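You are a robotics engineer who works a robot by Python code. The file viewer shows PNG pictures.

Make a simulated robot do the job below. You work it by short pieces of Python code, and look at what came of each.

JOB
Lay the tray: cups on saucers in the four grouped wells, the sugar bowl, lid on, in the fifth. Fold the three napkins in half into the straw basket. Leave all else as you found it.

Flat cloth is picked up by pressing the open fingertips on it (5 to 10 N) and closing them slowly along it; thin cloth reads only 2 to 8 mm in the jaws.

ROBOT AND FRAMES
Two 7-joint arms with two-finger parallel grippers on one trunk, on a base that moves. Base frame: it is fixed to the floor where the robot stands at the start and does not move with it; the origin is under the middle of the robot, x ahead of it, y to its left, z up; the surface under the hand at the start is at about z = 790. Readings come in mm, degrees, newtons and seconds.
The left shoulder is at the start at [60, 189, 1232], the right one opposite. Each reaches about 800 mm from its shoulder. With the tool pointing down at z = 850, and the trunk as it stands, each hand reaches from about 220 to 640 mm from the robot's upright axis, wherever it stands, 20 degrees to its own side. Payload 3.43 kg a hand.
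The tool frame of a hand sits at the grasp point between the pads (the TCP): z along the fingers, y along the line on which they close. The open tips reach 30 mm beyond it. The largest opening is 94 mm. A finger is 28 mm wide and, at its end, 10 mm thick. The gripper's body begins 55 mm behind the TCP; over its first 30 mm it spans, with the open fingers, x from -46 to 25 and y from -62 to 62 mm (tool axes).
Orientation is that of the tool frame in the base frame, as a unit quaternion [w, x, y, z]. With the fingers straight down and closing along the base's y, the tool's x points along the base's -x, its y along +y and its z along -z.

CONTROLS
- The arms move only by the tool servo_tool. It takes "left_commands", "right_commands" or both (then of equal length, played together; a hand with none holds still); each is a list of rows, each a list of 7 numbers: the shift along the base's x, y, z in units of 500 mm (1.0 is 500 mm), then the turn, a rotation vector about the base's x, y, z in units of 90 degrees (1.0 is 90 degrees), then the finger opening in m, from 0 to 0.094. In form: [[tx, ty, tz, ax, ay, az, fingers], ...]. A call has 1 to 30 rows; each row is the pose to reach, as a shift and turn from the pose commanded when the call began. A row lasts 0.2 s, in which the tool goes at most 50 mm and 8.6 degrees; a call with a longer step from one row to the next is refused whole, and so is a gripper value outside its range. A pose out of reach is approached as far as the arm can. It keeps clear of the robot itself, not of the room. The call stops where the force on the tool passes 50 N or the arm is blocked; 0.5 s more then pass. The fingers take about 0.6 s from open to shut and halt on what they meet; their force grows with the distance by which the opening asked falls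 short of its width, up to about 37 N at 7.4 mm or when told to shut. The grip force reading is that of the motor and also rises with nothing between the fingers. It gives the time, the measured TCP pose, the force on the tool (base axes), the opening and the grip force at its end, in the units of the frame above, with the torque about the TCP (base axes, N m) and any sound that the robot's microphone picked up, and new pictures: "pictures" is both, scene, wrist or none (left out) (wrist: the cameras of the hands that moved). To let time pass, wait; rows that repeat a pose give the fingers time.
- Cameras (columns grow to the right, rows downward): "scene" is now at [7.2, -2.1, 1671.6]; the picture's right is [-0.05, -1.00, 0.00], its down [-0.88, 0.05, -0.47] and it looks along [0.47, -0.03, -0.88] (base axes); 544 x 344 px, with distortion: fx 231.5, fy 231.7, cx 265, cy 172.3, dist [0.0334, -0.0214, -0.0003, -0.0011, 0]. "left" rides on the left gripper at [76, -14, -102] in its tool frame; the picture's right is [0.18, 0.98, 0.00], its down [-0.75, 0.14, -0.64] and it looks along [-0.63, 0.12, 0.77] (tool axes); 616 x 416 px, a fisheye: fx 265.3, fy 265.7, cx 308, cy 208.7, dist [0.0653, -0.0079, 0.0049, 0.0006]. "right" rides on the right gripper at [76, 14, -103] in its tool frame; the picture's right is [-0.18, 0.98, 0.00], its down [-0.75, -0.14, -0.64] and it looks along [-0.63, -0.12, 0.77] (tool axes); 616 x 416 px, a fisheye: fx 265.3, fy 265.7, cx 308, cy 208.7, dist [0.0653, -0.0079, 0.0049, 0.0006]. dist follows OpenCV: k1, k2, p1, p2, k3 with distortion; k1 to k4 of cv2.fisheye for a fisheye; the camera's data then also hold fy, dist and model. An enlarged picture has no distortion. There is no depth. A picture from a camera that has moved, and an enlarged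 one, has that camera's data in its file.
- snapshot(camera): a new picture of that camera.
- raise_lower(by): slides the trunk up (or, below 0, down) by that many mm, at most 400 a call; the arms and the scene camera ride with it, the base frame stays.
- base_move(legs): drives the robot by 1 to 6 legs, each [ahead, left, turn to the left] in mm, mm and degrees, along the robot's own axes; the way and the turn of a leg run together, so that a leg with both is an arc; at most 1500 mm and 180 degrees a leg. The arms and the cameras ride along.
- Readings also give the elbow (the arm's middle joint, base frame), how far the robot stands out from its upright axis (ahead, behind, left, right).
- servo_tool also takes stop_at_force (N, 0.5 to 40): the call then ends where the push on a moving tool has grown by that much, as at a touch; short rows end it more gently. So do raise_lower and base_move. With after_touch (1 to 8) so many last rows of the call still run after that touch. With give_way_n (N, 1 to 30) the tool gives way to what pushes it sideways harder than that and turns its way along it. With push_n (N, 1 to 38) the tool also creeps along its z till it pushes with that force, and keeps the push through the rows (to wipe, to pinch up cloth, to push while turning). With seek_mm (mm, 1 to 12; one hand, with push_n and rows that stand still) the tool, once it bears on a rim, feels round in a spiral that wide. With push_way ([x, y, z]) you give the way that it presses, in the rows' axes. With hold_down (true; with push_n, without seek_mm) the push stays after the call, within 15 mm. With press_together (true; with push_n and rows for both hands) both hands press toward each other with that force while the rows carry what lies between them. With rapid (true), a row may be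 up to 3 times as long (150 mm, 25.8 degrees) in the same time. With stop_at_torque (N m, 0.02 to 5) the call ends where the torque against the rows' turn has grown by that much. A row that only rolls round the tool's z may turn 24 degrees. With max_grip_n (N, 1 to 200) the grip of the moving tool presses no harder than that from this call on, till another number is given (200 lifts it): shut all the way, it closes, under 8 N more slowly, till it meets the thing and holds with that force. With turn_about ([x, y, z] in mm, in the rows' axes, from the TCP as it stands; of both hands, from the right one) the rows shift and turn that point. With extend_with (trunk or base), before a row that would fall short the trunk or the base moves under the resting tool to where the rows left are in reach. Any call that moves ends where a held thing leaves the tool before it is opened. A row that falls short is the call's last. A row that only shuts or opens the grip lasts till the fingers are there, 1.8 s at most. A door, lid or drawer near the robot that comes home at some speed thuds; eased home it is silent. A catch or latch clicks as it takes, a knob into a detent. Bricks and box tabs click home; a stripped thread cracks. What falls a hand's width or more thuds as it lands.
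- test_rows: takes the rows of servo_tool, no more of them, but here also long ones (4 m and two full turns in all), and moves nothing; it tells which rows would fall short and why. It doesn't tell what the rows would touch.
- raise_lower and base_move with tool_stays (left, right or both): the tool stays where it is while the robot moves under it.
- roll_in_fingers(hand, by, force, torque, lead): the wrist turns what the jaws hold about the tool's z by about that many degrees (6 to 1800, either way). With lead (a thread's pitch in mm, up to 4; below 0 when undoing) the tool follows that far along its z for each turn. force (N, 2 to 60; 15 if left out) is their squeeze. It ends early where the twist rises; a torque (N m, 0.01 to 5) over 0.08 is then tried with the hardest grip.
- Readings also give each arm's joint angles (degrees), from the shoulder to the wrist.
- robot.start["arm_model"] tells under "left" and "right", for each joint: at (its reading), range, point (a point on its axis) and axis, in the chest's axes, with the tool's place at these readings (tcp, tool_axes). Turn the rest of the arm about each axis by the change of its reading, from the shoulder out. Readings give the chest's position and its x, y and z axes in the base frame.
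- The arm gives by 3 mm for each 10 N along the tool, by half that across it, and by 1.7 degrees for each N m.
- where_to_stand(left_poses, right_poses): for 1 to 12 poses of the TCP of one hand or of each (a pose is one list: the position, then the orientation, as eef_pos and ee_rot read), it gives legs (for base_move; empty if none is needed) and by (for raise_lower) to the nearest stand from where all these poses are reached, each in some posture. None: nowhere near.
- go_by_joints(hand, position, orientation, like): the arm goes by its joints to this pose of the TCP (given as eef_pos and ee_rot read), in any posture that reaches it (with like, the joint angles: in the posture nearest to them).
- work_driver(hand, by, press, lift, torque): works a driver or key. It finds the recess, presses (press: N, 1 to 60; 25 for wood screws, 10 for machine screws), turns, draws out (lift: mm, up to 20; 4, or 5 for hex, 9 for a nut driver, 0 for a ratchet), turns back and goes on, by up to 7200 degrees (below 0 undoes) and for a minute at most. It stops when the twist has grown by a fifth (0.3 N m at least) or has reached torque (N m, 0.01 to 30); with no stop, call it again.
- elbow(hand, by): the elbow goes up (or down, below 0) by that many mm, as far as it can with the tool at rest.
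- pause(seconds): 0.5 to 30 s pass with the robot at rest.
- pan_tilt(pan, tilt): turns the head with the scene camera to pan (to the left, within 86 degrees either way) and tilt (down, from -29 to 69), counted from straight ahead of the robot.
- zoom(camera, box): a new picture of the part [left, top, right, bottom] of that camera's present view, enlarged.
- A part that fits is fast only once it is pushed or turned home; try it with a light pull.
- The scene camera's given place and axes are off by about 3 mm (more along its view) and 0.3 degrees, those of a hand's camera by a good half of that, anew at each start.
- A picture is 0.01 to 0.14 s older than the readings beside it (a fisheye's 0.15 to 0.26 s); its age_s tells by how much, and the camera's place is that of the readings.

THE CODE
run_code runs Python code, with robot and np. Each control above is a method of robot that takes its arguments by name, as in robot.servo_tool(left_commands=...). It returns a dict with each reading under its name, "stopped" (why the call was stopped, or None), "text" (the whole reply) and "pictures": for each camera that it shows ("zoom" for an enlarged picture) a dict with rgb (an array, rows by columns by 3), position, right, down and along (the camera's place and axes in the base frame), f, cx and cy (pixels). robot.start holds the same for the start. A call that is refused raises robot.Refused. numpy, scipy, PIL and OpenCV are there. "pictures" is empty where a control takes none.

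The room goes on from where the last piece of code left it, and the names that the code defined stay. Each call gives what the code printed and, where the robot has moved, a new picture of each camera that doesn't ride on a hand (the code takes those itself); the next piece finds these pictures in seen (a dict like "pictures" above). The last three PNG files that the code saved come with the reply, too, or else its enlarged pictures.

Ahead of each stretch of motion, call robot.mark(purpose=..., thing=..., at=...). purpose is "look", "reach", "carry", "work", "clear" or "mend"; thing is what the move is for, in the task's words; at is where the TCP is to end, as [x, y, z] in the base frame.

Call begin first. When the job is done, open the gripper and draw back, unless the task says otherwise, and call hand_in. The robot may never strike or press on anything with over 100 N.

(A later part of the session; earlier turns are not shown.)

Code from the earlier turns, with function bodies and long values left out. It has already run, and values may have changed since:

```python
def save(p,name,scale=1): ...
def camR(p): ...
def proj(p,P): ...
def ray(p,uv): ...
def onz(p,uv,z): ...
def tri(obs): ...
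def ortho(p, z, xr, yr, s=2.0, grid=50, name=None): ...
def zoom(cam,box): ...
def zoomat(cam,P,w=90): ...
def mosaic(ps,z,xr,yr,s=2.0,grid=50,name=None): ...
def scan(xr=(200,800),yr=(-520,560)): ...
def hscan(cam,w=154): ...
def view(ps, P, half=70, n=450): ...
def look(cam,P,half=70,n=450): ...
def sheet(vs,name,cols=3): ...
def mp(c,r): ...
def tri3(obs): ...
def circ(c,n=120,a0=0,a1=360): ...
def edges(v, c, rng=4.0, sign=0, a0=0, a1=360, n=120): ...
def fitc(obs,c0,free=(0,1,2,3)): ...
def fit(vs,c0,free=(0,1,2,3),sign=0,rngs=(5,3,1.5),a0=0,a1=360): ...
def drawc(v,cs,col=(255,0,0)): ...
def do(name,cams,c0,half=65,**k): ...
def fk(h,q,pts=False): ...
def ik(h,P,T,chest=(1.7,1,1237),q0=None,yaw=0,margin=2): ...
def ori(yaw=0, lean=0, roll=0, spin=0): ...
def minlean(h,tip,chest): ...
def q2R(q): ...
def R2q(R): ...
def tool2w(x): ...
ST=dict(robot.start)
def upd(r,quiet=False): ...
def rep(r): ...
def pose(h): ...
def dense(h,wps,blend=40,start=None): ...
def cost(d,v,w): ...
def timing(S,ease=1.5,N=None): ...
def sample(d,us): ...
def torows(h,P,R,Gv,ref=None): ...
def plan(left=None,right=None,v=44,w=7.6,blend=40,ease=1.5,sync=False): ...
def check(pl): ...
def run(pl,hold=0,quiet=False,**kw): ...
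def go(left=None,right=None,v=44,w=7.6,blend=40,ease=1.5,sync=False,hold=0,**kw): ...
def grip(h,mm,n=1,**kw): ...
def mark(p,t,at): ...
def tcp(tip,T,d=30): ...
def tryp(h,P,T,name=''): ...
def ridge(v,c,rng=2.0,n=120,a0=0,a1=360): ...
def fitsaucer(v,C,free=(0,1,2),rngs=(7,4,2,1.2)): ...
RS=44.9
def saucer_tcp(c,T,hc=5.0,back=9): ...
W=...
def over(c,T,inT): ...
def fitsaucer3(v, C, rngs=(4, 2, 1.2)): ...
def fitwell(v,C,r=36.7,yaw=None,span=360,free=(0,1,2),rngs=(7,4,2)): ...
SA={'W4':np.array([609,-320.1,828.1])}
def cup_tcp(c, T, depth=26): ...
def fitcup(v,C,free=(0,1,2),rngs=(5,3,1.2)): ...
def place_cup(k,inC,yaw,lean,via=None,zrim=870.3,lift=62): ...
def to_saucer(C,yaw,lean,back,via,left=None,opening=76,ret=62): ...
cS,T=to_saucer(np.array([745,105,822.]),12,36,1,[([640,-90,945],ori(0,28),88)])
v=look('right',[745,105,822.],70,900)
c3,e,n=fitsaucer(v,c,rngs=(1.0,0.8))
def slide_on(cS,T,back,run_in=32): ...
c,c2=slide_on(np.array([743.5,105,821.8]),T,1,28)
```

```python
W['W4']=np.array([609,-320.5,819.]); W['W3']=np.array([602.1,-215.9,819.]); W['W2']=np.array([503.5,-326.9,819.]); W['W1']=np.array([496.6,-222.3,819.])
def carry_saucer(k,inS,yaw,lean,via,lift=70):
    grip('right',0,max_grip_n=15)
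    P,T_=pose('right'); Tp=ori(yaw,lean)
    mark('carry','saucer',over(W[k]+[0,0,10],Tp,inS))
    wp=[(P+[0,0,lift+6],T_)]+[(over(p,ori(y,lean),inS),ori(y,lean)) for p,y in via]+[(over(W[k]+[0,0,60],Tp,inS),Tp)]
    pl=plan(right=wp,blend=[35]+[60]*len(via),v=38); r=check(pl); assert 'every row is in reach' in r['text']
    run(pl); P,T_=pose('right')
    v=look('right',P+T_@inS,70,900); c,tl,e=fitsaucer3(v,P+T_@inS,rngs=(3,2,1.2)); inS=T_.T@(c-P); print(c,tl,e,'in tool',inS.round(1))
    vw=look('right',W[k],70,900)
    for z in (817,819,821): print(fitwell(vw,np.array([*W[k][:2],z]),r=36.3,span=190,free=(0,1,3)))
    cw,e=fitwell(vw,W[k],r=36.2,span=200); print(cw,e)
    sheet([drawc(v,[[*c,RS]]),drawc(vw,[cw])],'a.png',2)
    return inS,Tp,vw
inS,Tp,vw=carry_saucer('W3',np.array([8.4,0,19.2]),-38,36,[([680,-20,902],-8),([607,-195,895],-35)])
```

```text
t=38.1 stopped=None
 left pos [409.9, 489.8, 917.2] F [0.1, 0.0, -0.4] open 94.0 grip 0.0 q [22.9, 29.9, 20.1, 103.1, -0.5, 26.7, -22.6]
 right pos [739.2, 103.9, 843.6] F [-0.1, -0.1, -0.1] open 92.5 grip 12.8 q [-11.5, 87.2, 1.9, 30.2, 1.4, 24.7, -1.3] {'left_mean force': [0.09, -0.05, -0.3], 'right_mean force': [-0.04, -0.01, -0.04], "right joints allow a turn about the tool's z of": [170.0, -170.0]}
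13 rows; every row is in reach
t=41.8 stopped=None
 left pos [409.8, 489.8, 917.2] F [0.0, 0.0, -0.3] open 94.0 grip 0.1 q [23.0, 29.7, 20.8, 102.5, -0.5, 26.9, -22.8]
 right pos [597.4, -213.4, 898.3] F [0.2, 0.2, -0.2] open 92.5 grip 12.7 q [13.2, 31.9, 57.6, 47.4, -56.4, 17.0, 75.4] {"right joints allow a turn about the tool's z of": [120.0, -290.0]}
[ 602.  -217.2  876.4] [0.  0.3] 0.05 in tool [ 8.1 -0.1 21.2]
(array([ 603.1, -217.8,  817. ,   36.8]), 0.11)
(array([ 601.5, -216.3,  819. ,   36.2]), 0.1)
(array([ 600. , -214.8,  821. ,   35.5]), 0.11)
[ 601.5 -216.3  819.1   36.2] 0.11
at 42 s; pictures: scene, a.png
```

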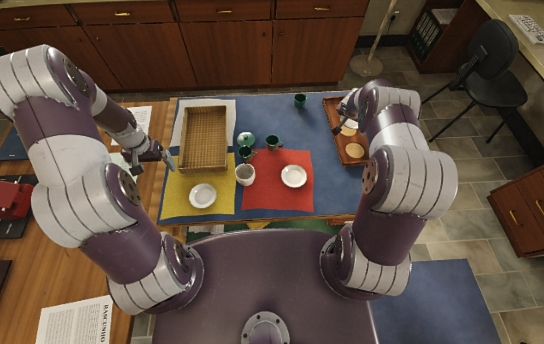

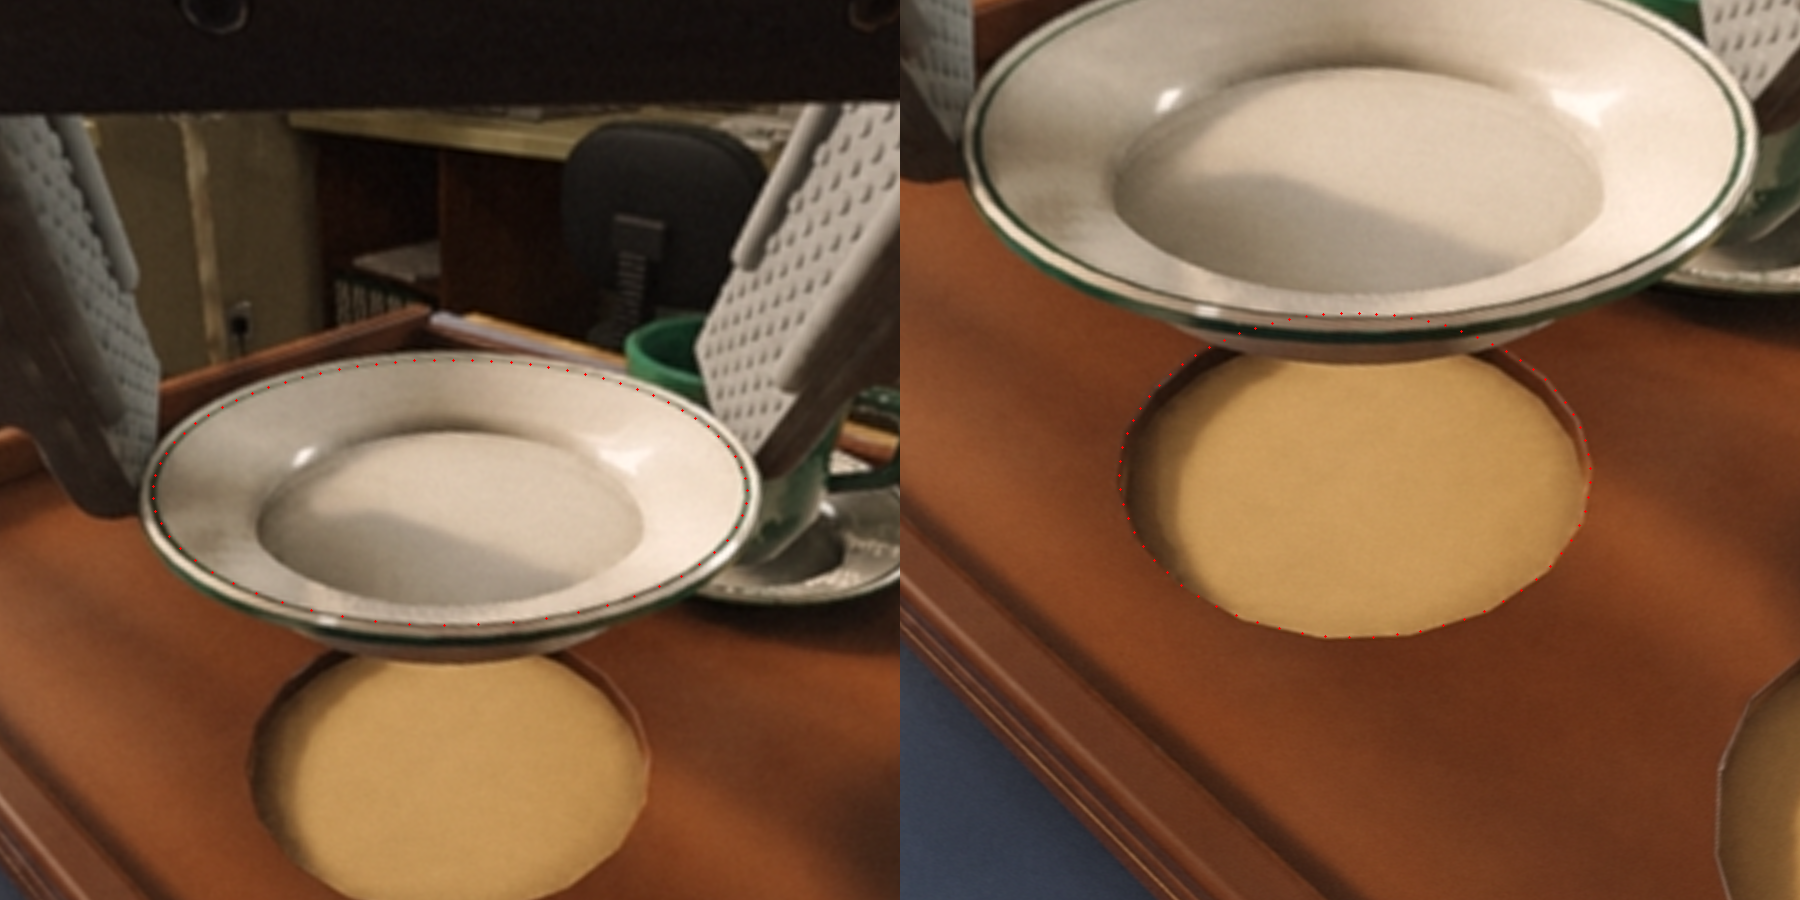

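```python
def set_saucer(k,inS,Tp):
    Pt=over(W[k]+[0,0,7.5],Tp,inS); mark('carry','saucer',Pt)
    r=go(right=[(Pt+[0,0,12],Tp),(Pt,Tp)],v=[20,3],blend=3,ease=0.5,stop_at_force=2.5)
    P,T_=pose('right')
    v=look('right',P+T_@inS,80,900); c,tl,e=fitsaucer3(v,P+T_@inS,rngs=(3,2,1.2)); print(c,tl,e,'in tool',(T_.T@(c-P)).round(1)); save(v,'a.png'); return c
W['W3']=np.array([601.3,-216.1,819.1])
c=set_saucer('W3',inS,Tp)
```

```text
t=45.2 stopped=stopped in row 7 (right hand): the force on the tool changed by as much as was asked; the commanded pose now lies on the row's line, as far along as the tool got
 left pos [409.8, 489.8, 917.2] F [0.1, 0.1, -0.3] open 94.0 grip 0.1 q [23.0, 29.7, 20.8, 102.5, -0.5, 26.9, -22.8]
 right pos [597.2, -212.1, 850.5] F [0.8, 0.1, 0.3] open 92.5 grip 12.7 q [12.9, 38.2, 63.8, 36.5, -62.2, 16.4, 82.1] {"right joints allow a turn about the tool's z of": [120.0, -310.0], 'stopped in row 7 (right hand)': "the force on the tool changed by as much as was asked; the commanded pose now lies on the row's line, as far along as the tool got"}
[ 601.7 -216.1  828.4] [-0.1  0.1] 0.06 in tool [ 8.3 -0.3 21.4]
at 45 s; pictures: scene, a.png
```

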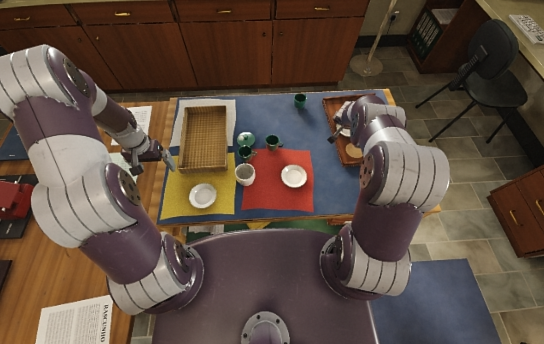

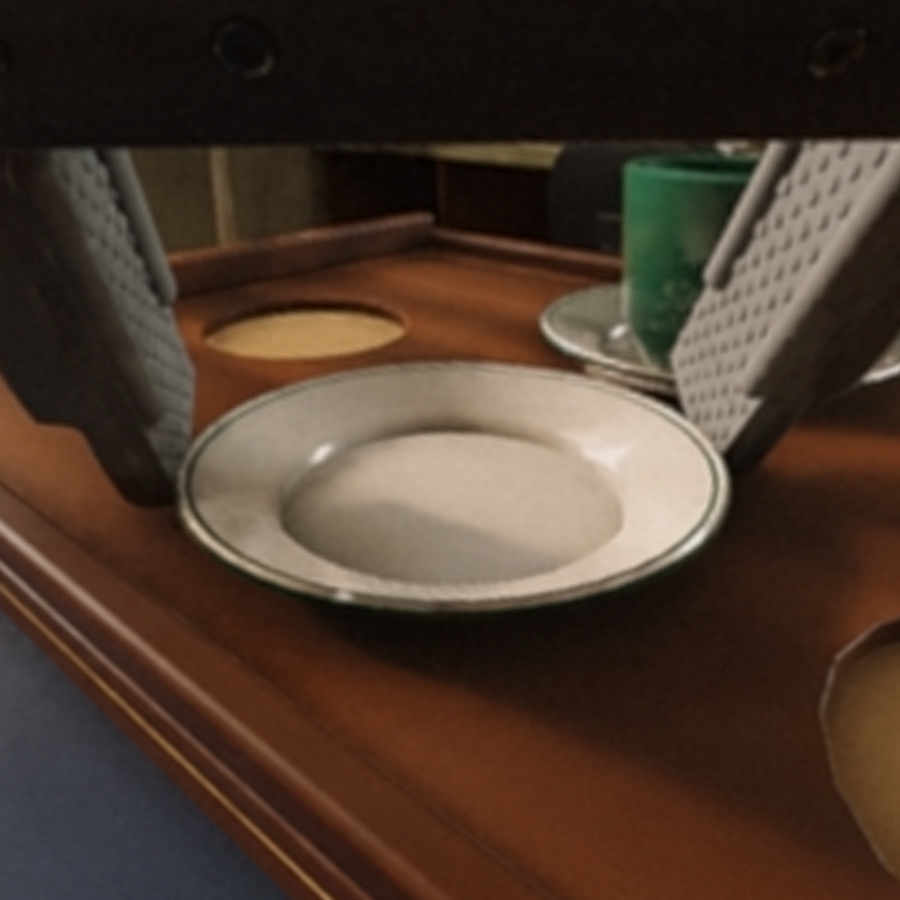

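```python
SA['W3']=c.copy()
def to_cup(C,yaw,lean,via,left=None,op=72,ret=60):
    P,T_=pose('right'); T=ori(yaw,lean); Pg=cup_tcp(C,T); Pre=Pg-55*T[:,2]
    mark('clear','saucer',P-ret*T_[:,2]); grip('right',94)
    mark('reach','cup',Pg)
    pl=plan(right=[(P-ret*T_[:,2]+[0,0,10],T_,94)]+via+[(Pre-22*T[:,2],T,op),(Pre,T,op)],left=left,blend=[25]+[100]*len(via)+[20])
    r=check(pl); assert 'every row is in reach' in r['text']
    run(pl)
    v=look('right',C,60,900); c,e=fitcup(v,C); print(c,e); save(drawc(v,[c]),'a.png')
    return c,v
c,v=to_cup(np.array([747,-33.5,858.]),4,32,[])
save(look('scene',[602,-220,825],130,800),'b.png')
```

```text
t=45.8 stopped=None
 left pos [409.8, 489.7, 917.3] F [0.0, 0.1, -0.3] open 94.0 grip 0.1 q [23.0, 29.7, 20.8, 102.5, -0.5, 26.9, -22.8]
 right pos [596.9, -212.3, 850.3] F [0.3, 0.1, -0.2] open 94.0 grip 0.1 q [12.9, 38.2, 63.8, 36.5, -62.3, 16.5, 82.1] {'left_mean force': [0.06, 0.03, -0.32], 'right_mean force': [0.5, 0.2, 0.05], "right joints allow a turn about the tool's z of": [120.0, -310.0]}
10 rows; every row is in reach
t=49.0 stopped=None
 left pos [409.8, 489.8, 917.3] F [0.1, -0.1, -0.4] open 94.0 grip 0.1 q [23.0, 29.6, 20.8, 102.6, -0.5, 26.8, -22.7]
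 right pos [712.9, -36.4, 902.7] F [0.1, 0.3, -0.4] open 70.9 grip 0.1 q [0.8, 67.6, 3.2, 57.2, 7.8, 20.2, -11.7] {"right joints allow a turn about the tool's z of": [180.0, -160.0]}
[743.6 -33.3 858.   24. ] 0.1
at 49 s; pictures: scene, a.png, b.png
```

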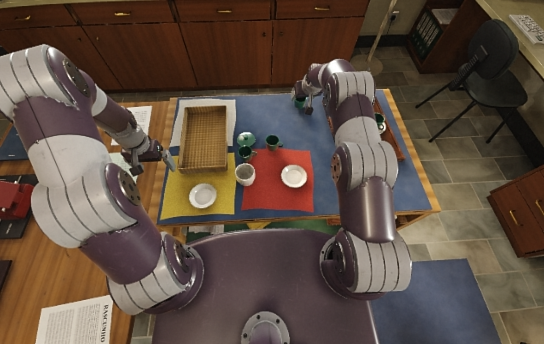

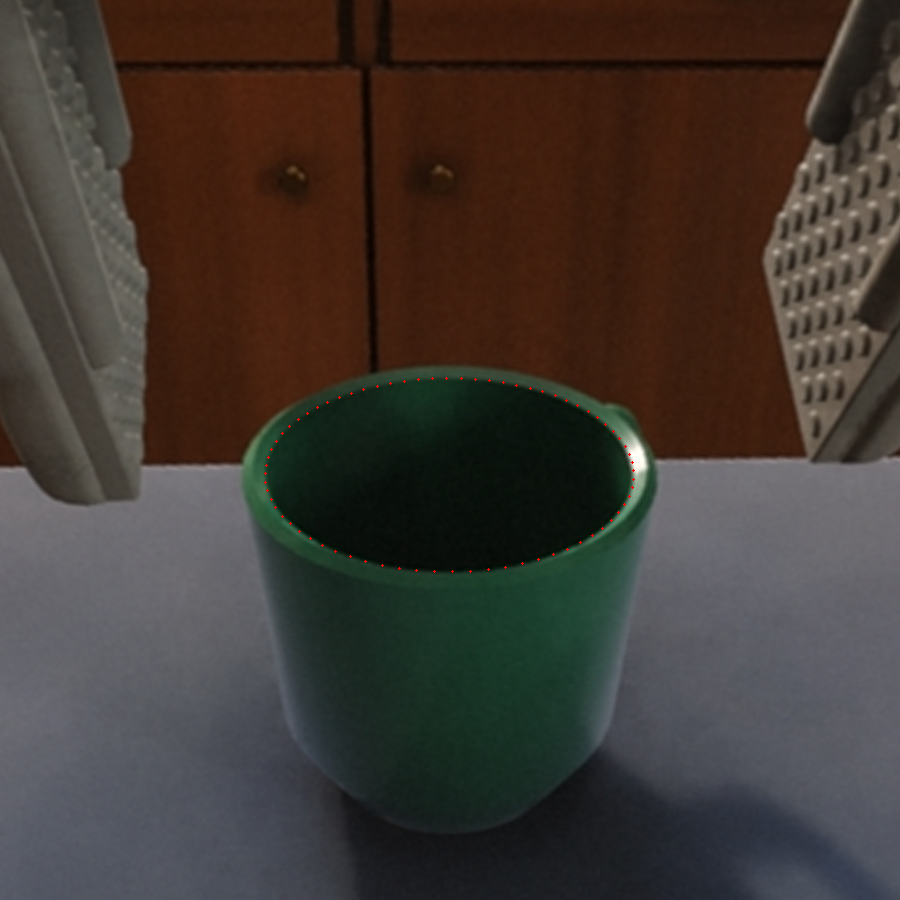

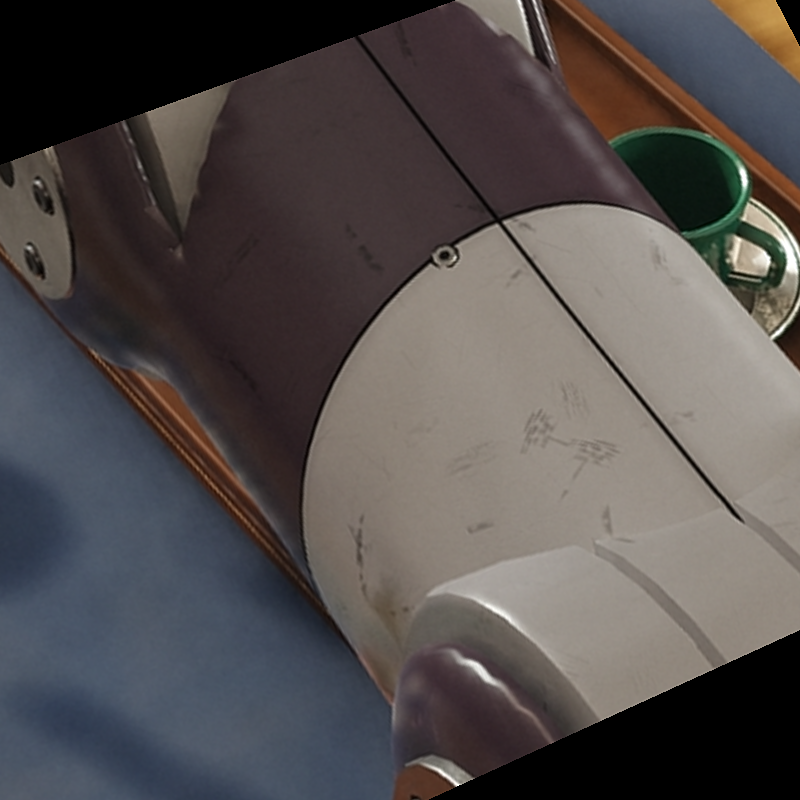

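```python
def take_cup(C,yaw,lean,op=70,depth=26):
    T=ori(yaw,lean); Pg=cup_tcp(C,T,depth); mark('reach','cup',Pg)
    r=go(right=[(Pg-30*T[:,2],T,op),(Pg,T,op)],v=18,blend=10,ease=1,quiet=True)
    r=grip('right',0,max_grip_n=15)
    P,T_=pose('right')
    v=look('right',C[:3],60,900); c,e=fitcup(v,C,rngs=(3,2,1.2)); inC=T_.T@(c[:3]-P); print(c,e,inC.round(1)); save(drawc(v,[c]),'b.png')
    assert 50<ST['right_opening']<56 and np.linalg.norm(c[:3]-C[:3])<4
    return inC
inC=take_cup(np.array([744,-33.3,858.]),4,32)
v=place_cup('W3',inC,-20,32,lift=52)
print(fitsaucer(v,SA['W3'],free=(0,1,2),rngs=(3,2,1.2)))
```

```text
t=52.0 stopped=None
 left pos [409.8, 489.8, 917.3] F [0.4, 0.0, -0.3] open 94.0 grip 0.0 q [23.0, 29.6, 20.8, 102.6, -0.5, 26.8, -22.7]
 right pos [739.2, -33.6, 855.6] F [0.4, -0.3, 0.3] open 52.6 grip 14.1 q [0.5, 84.3, -2.6, 39.4, 5.8, 27.1, -8.6] {'left_mean force': [0.21, 0.0, -0.35], 'right_mean force': [-0.1, -0.08, -0.23], "right joints allow a turn about the tool's z of": [180.0, -160.0]}
[744.8 -33.2 857.   24. ] 0.24 [-5.5  0.   1.8]
10 rows; every row is in reach
t=57.0 stopped=stopped in row 5 (right hand): the force on the tool changed by as much as was asked; the commanded pose now lies on the row's line, as far along as the tool got
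 left pos [409.8, 489.7, 917.2] F [0.3, 0.3, -0.1] open 94.0 grip 0.1 q [23.0, 29.7, 20.8, 102.4, -0.5, 26.9, -22.8]
 right pos [597.0, -213.8, 866.4] F [-0.4, -0.1, 1.2] open 52.6 grip 14.4 q [17.9, 45.6, 33.2, 66.9, -20.8, 2.9, 22.4] {"right joints allow a turn about the tool's z of": [160.0, -330.0], 'stopped in row 5 (right hand)': "the force on the tool changed by as much as was asked; the commanded pose now lies on the row's line, as far along as the tool got"}
cup [ 602.7 -216.2  867.4   24. ] 0.2
(array([ 601.2, -216. ,  828. ,   44.9]), 0.0, 69)
at 57 s; pictures: scene, b.png, a.png
```

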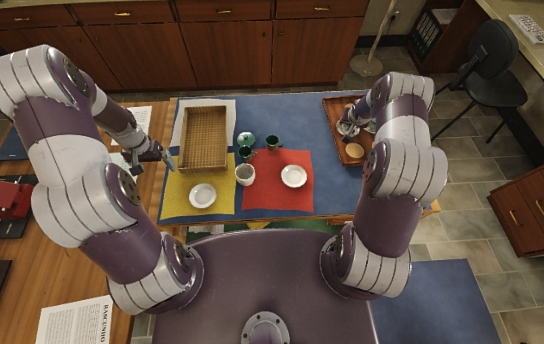

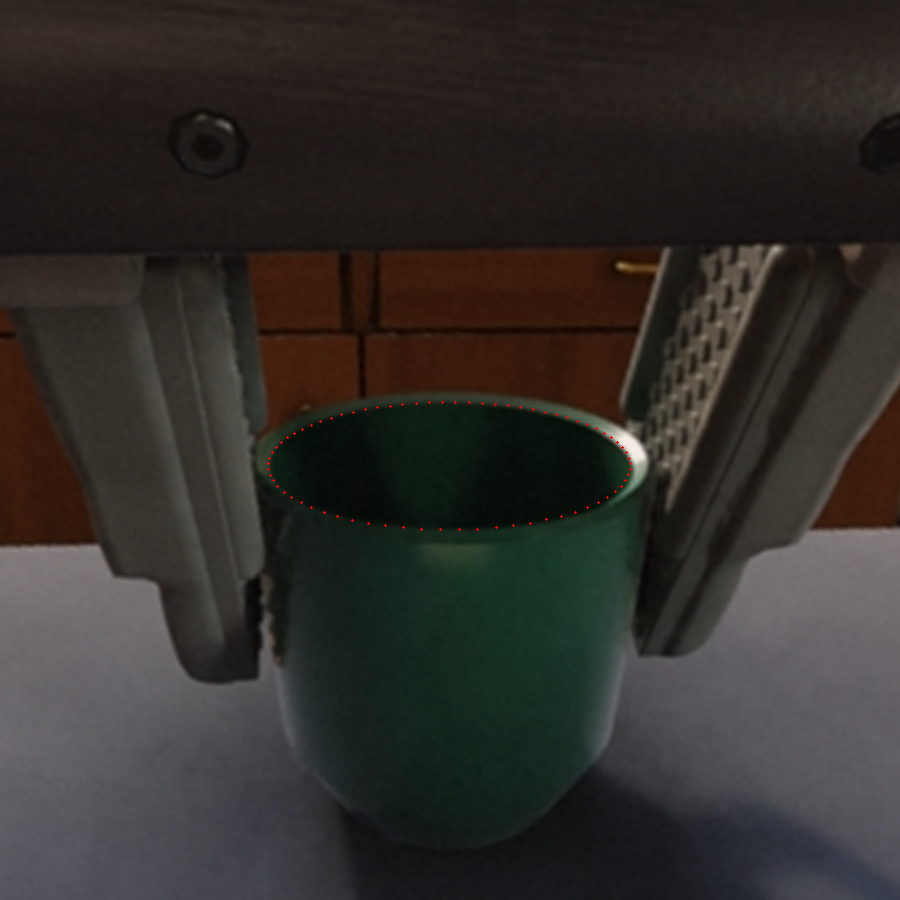

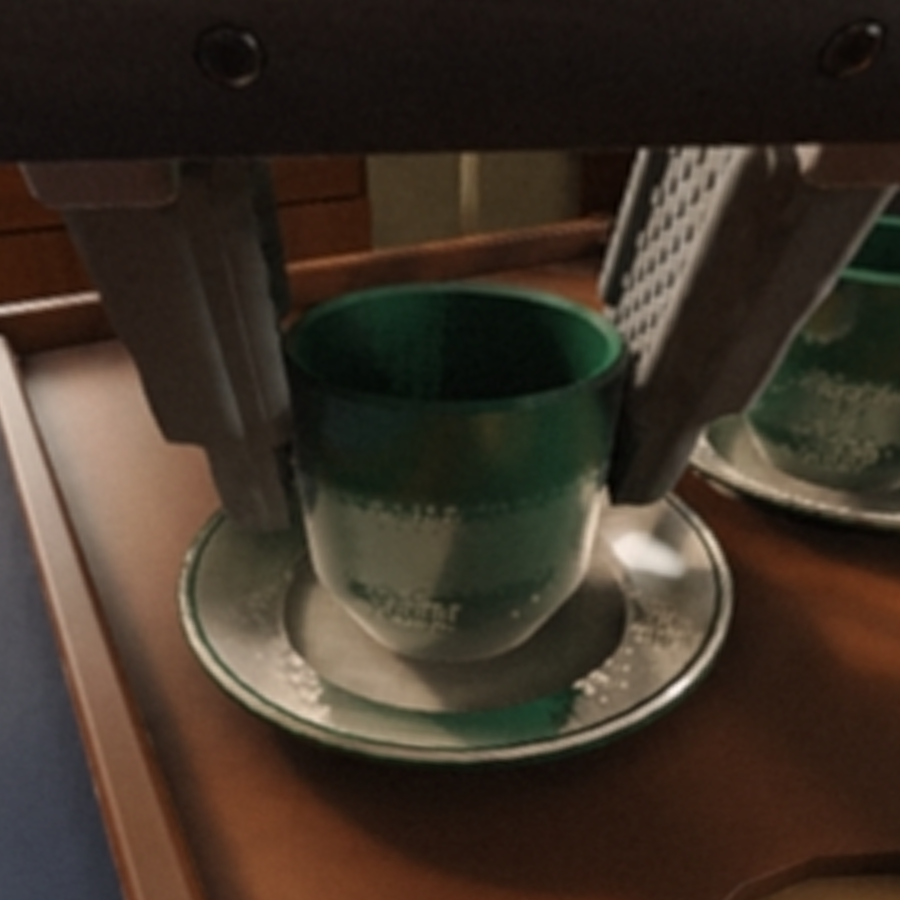

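```python
cS,T=to_saucer(np.array([395.5,29.5,823.]),-10,8,12,[([470,-80,935],ori(-14,16),90)])
```

```text
t=57.5 stopped=None
 left pos [409.8, 489.7, 917.3] F [0.3, 0.0, -0.3] open 94.0 grip 0.1 q [23.0, 29.7, 20.8, 102.5, -0.5, 26.9, -22.8]
 right pos [596.3, -214.6, 866.1] F [0.2, 0.2, 0.2] open 75.6 grip 0.0 q [18.0, 44.5, 35.6, 65.5, -21.8, 2.5, 23.4] {'left_mean force': [0.3, 0.11, -0.2], 'right_mean force': [-0.05, 0.1, 0.66], "right joints allow a turn about the tool's z of": [160.0, -330.0]}
12 rows; every row is in reach
t=61.1 stopped=None
 left pos [409.7, 489.8, 917.3] F [0.3, 0.3, -0.4] open 94.0 grip 0.1 q [22.9, 29.8, 20.8, 102.4, -0.6, 26.9, -22.6]
 right pos [358.4, 37.1, 868.8] F [0.3, -0.1, -0.1] open 91.8 grip 0.1 q [-15.8, 9.4, 56.3, 100.9, -25.1, 7.1, 50.4] {"right joints allow a turn about the tool's z of": [140.0, -350.0]}
[395.9  28.3 822.5  44.9] 0.1 117
at 61 s; pictures: scene, a.png
```

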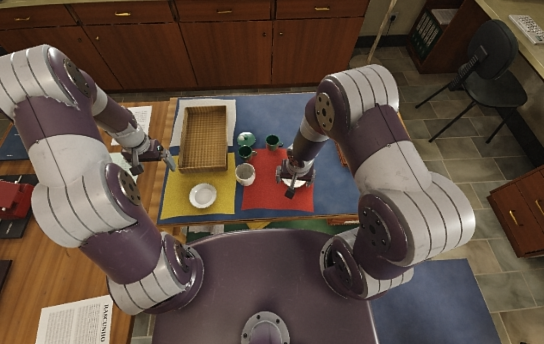

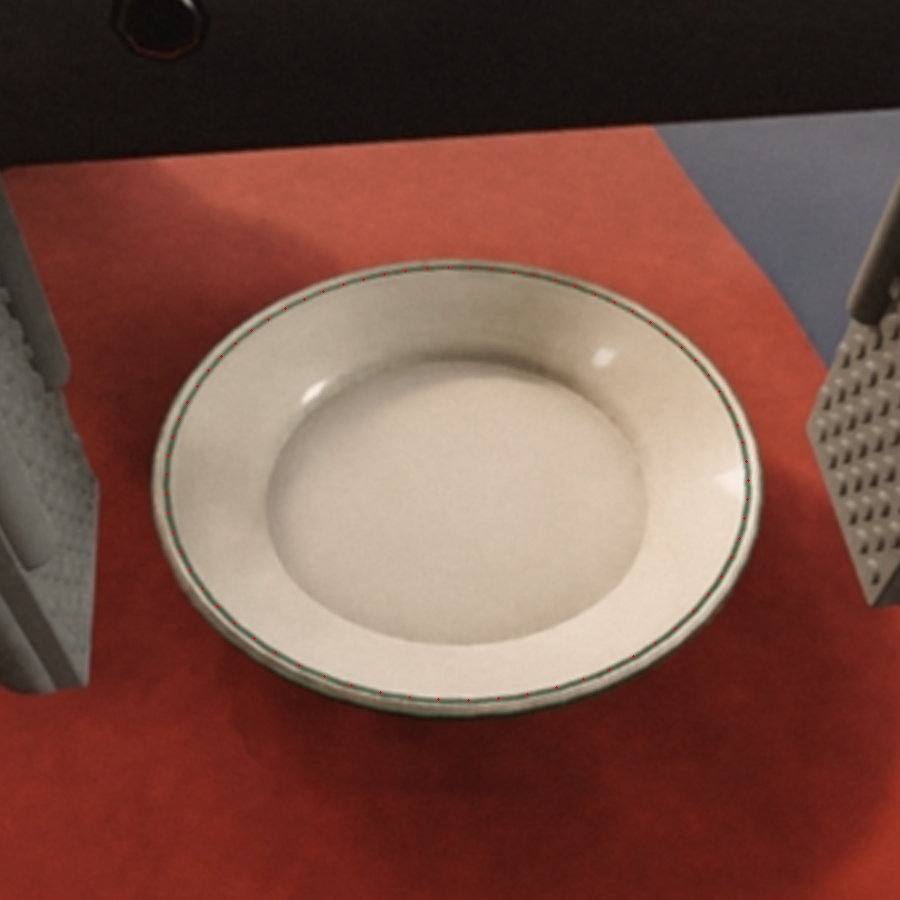

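```python
def slide_on(cS,T,back,run_in=32):
    Pg,f=saucer_tcp(cS,T,6,back); mark('reach','saucer',Pg)
    pl=plan(right=[(Pg-run_in*f,T),(Pg,T)],v=8,blend=7,ease=1)
    pl['right'][2][:]=94
    if ST['right_opening']<93.7: pl['right'][2][0]=88
    r=run(pl,stop_at_force=4)
    v=look('right',cS[:3],70,900); c,e,n=fitsaucer(v,cS,rngs=(3,2,1.2))
    P,T_=pose('right'); inS=T_.T@(c[:3]-P); print(c,e,n,'in tool',inS.round(1))
    save(drawc(v,[c]),'b.png'); return c,inS
c,inS=slide_on(cS,T,12,34)
```

```text
t=63.9 stopped=None
 left pos [409.9, 489.7, 917.2] F [0.3, 0.0, -0.2] open 94.0 grip 0.1 q [22.9, 29.7, 20.8, 102.5, -0.6, 26.9, -22.6]
 right pos [393.9, 27.9, 841.8] F [0.0, 0.4, 0.0] open 94.0 grip 0.0 q [-12.6, 19.2, 54.0, 93.1, -25.3, 6.8, 47.4] {"right joints allow a turn about the tool's z of": [140.0, -340.0]}
[400.3  27.  821.7  44.9] 0.09 120 in tool [-3.6  0.3 20.8]
at 64 s; pictures: scene, b.png
```

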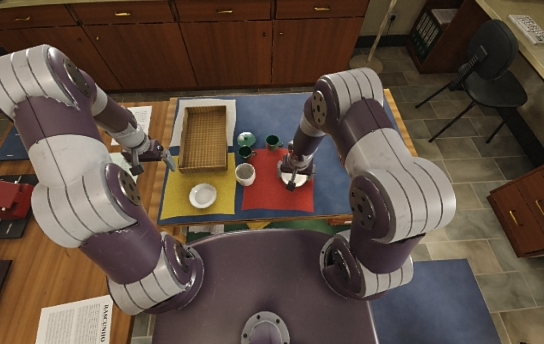

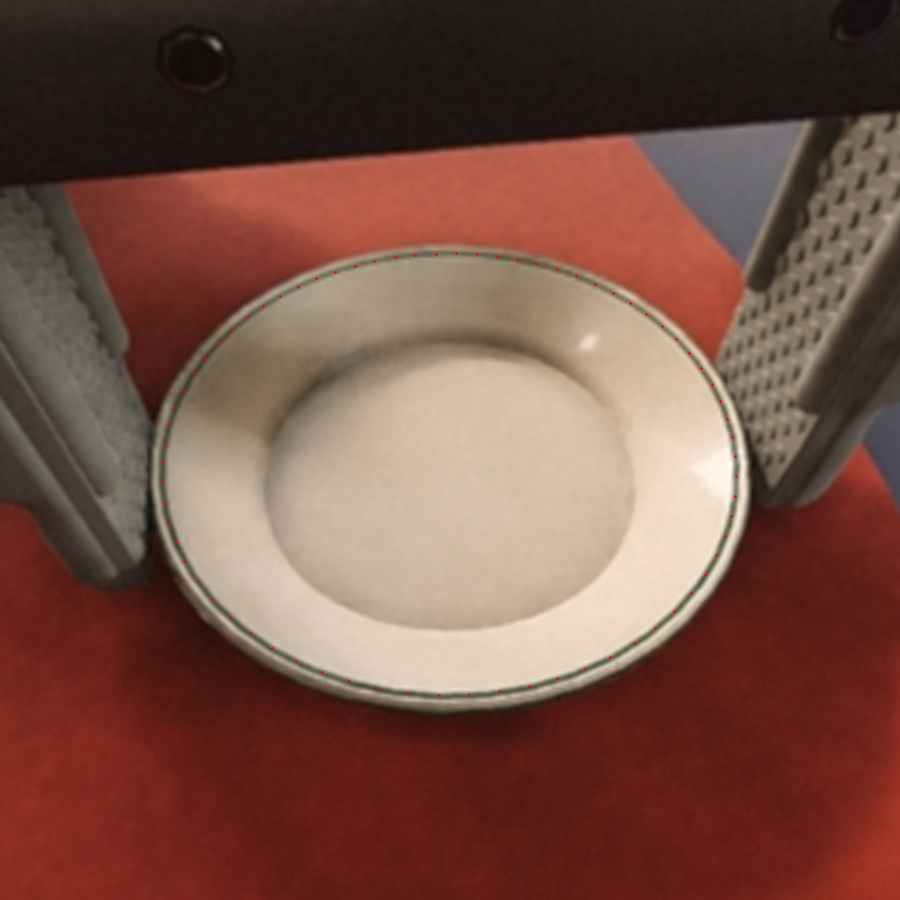

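```python
inS,Tp,vw=carry_saucer('W2',inS,-41,8,[([480,-290,886],-37)],lift=52)
```

```text
t=64.5 stopped=None
 left pos [409.9, 489.8, 917.2] F [0.0, 0.1, -0.2] open 94.0 grip 0.0 q [22.9, 29.7, 20.8, 102.4, -0.6, 26.9, -22.6]
 right pos [393.3, 27.7, 842.6] F [-0.2, 0.2, -0.4] open 92.9 grip 14.6 q [-12.7, 17.8, 55.8, 92.2, -26.7, 7.0, 48.9] {'left_mean force': [0.08, 0.1, -0.15], 'right_mean force': [-0.14, 0.38, -0.31], "right joints allow a turn about the tool's z of": [140.0, -340.0]}
13 rows; every row is in reach
t=67.6 stopped=None
 left pos [409.6, 489.8, 917.3] F [0.4, 0.1, -0.3] open 94.0 grip 0.1 q [23.1, 29.8, 20.8, 102.4, -0.4, 26.9, -23.0]
 right pos [498.7, -322.4, 899.2] F [-0.6, 0.1, -0.8] open 92.9 grip 14.1 q [32.7, 48.8, 19.1, 67.3, -1.5, 37.1, 9.5] {"right joints allow a turn about the tool's z of": [160.0, -180.0]}
[ 502.3 -325.8  879.1] [-0.1 -0. ] 0.05 in tool [-2.2 -0.2 20.6]
(array([ 509.3, -332. ,  817. ,   39.1]), 0.36)
(array([ 509.8, -333.8,  819. ,   41.5]), 0.65)
(array([ 509.6, -333.4,  821. ,   41.7]), 0.61)
[ 500.8 -323.1  842.5   36.2] 0.56
at 68 s; pictures: scene, a.png
```

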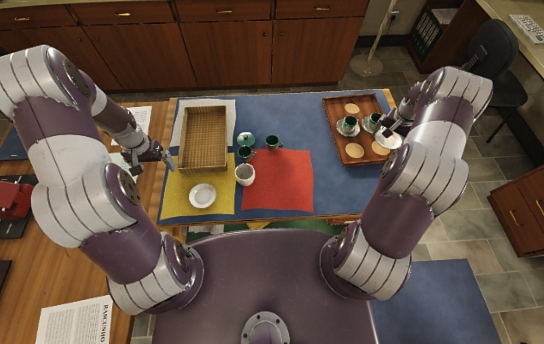

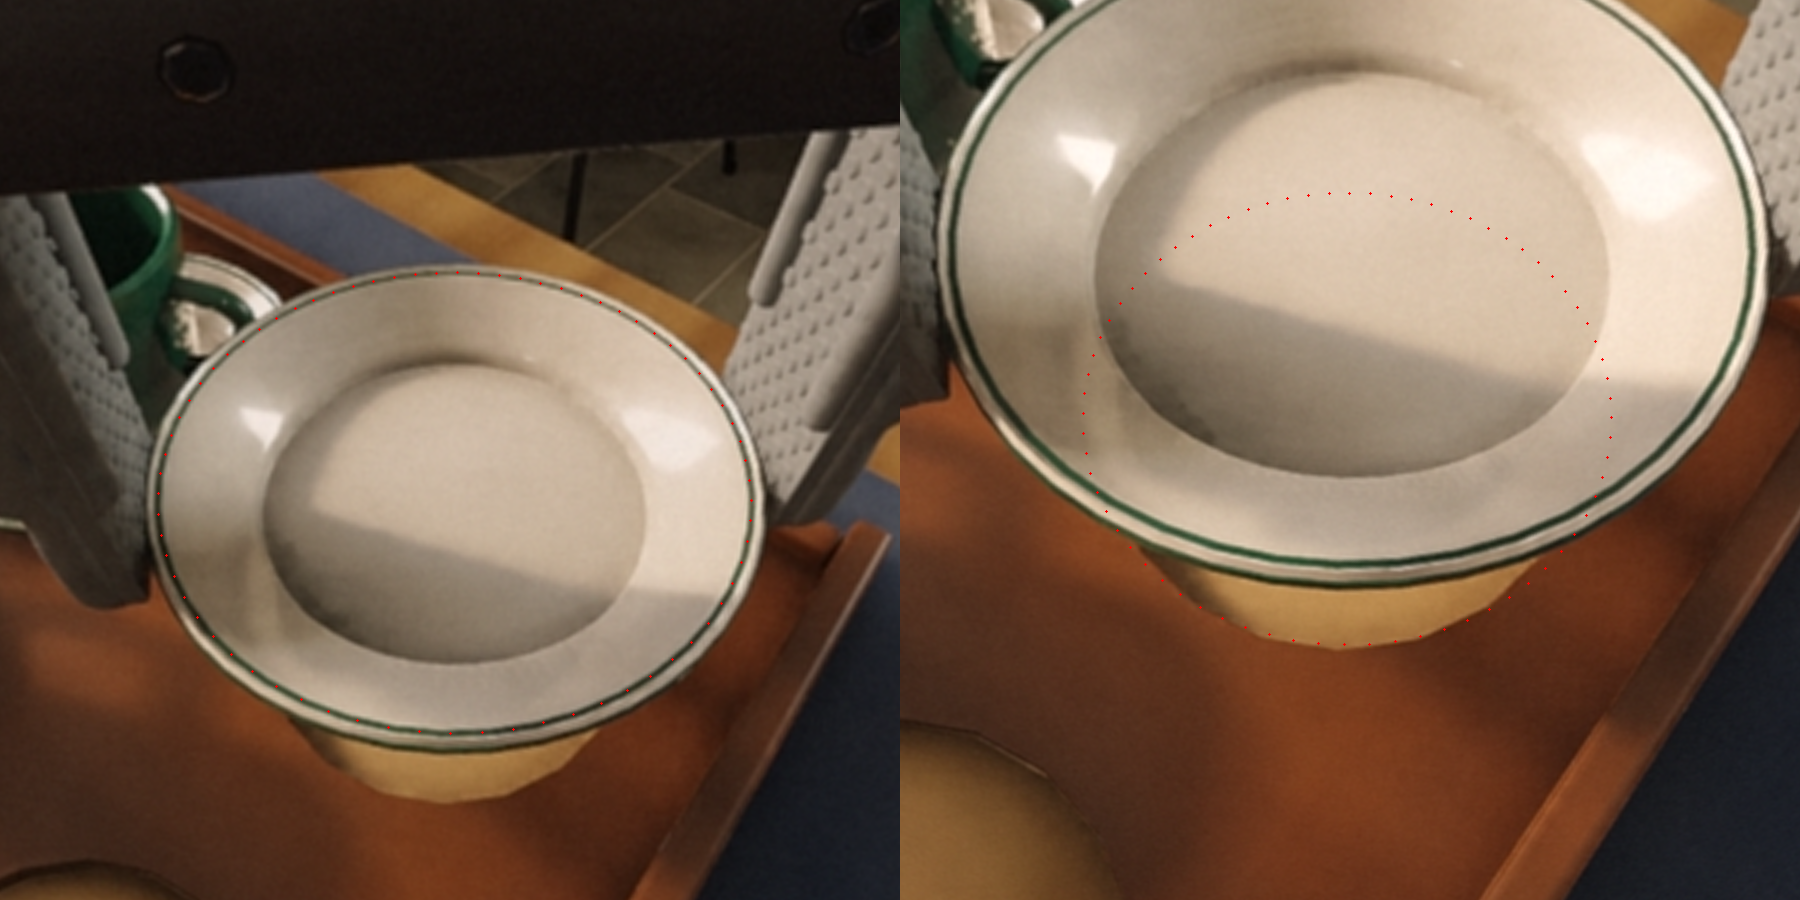

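```python
cw,e=fitwell(vw,W['W2'],r=36.2,span=105,free=(0,1),rngs=(4,3,2)); print(cw,e)
v1=look('right',W['W1'],60,900); c1,e=fitwell(v1,W['W1'],r=36.3,rngs=(4,3,2)); print('W1',c1,e); c1,e=fitwell(v1,W['W1'],r=36.3,free=(0,1,3),rngs=(4,3,2)); print('W1',c1,e)
sheet([drawc(vw,[cw]),drawc(v1,[c1])],'a.png',2)
```

```text
[ 506.8 -329.   819.    36.2] 0.11
W1 [ 499.7 -225.3  820.3   36.3] 0.2
W1 [ 500.1 -225.1  819.    36.6] 0.19
at 68 s; pictures: a.png
```

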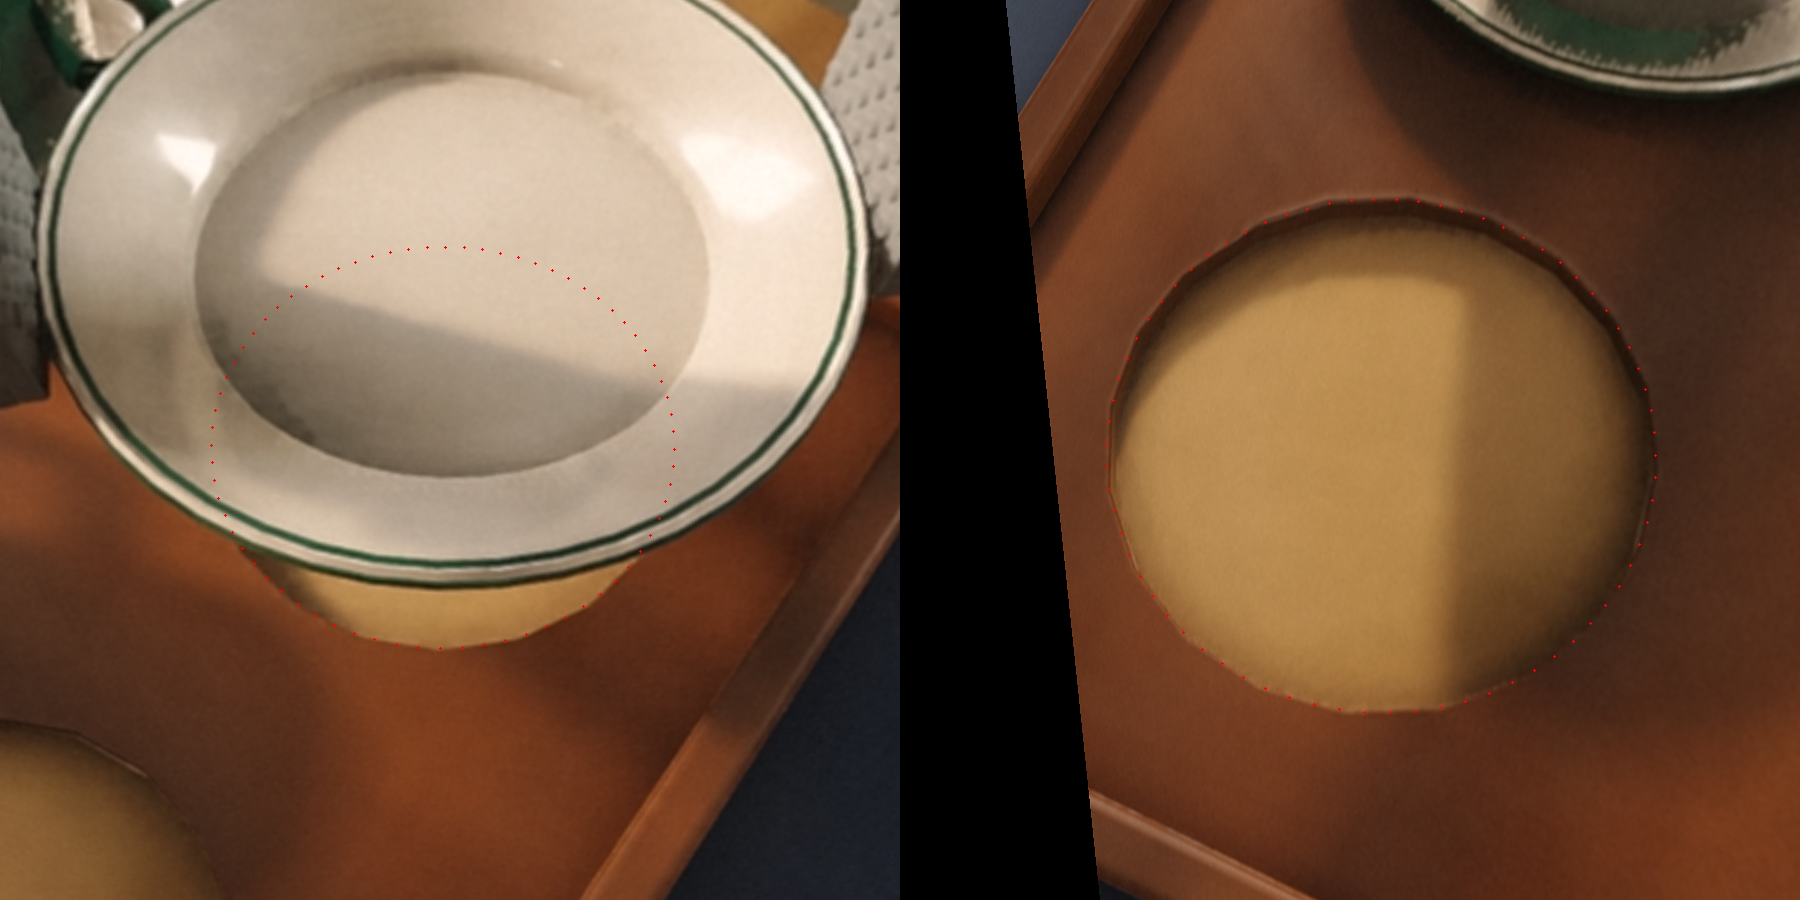

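```python
W['W2']=np.array([506.3,-328.8,819.6]); W['W1']=np.array([499.5,-224.5,819.6])
c=set_saucer('W2',inS,Tp)
```

```text
t=70.7 stopped=stopped in row 7 (right hand): the force on the tool changed by as much as was asked; the commanded pose now lies on the row's line, as far along as the tool got
 left pos [409.8, 489.7, 917.2] F [0.2, 0.0, -0.2] open 94.0 grip 0.1 q [23.1, 29.8, 20.8, 102.4, -0.4, 26.9, -22.9]
 right pos [502.4, -325.2, 848.4] F [-0.1, 0.4, -0.2] open 92.9 grip 13.7 q [32.9, 55.9, 19.8, 63.1, -1.3, 33.0, 8.8] {"right joints allow a turn about the tool's z of": [160.0, -180.0], 'stopped in row 7 (right hand)': "the force on the tool changed by as much as was asked; the commanded pose now lies on the row's line, as far along as the tool got"}
[ 506.1 -328.6  828.1] [-0.4 -0.1] 0.06 in tool [-2.1 -0.2 20.8]
at 71 s; pictures: scene, a.png
```

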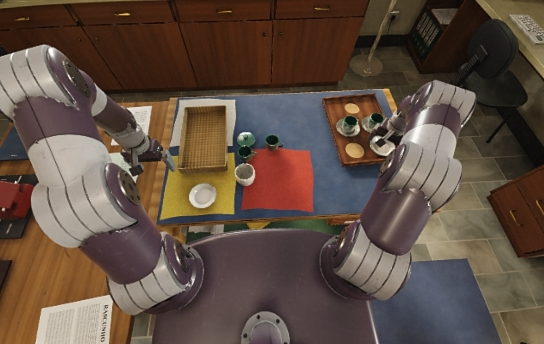

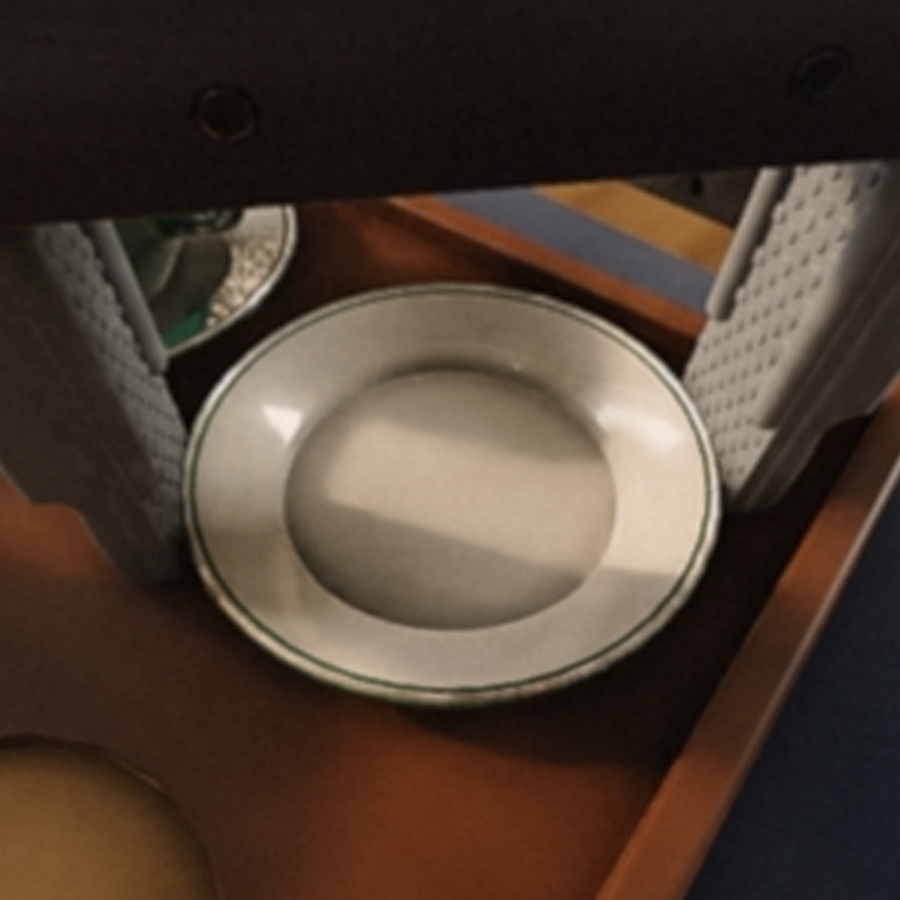

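```python
SA['W2']=c.copy()
c,v=to_cup(np.array([532,100,858.]),35,8,[([490,-120,935],ori(-5,8),84)],op=70)
```

```text
t=71.3 stopped=None
 left pos [409.8, 489.7, 917.3] F [0.2, 0.0, -0.3] open 94.0 grip 0.0 q [23.1, 29.8, 20.8, 102.4, -0.4, 26.9, -22.9]
 right pos [502.2, -325.2, 848.5] F [0.3, 0.2, -0.3] open 94.0 grip 0.0 q [32.8, 55.8, 19.9, 63.1, -1.4, 33.0, 8.9] {'left_mean force': [0.13, 0.04, -0.2], 'right_mean force': [0.1, 0.24, -0.28], "right joints allow a turn about the tool's z of": [160.0, -180.0]}
14 rows; every row is in reach
t=74.5 stopped=None
 left pos [410.0, 489.5, 917.3] F [0.3, 0.0, -0.5] open 94.0 grip 0.1 q [22.9, 29.6, 20.8, 102.6, -0.6, 26.8, -22.5]
 right pos [524.9, 94.0, 913.1] F [-0.2, 0.1, 0.1] open 69.8 grip 0.0 q [-14.5, 38.2, 24.5, 77.8, 5.1, 32.0, -24.5] {"right joints allow a turn about the tool's z of": [190.0, -140.0]}
[531. 100. 858.  24.] 0.18
at 75 s; pictures: scene, a.png
```

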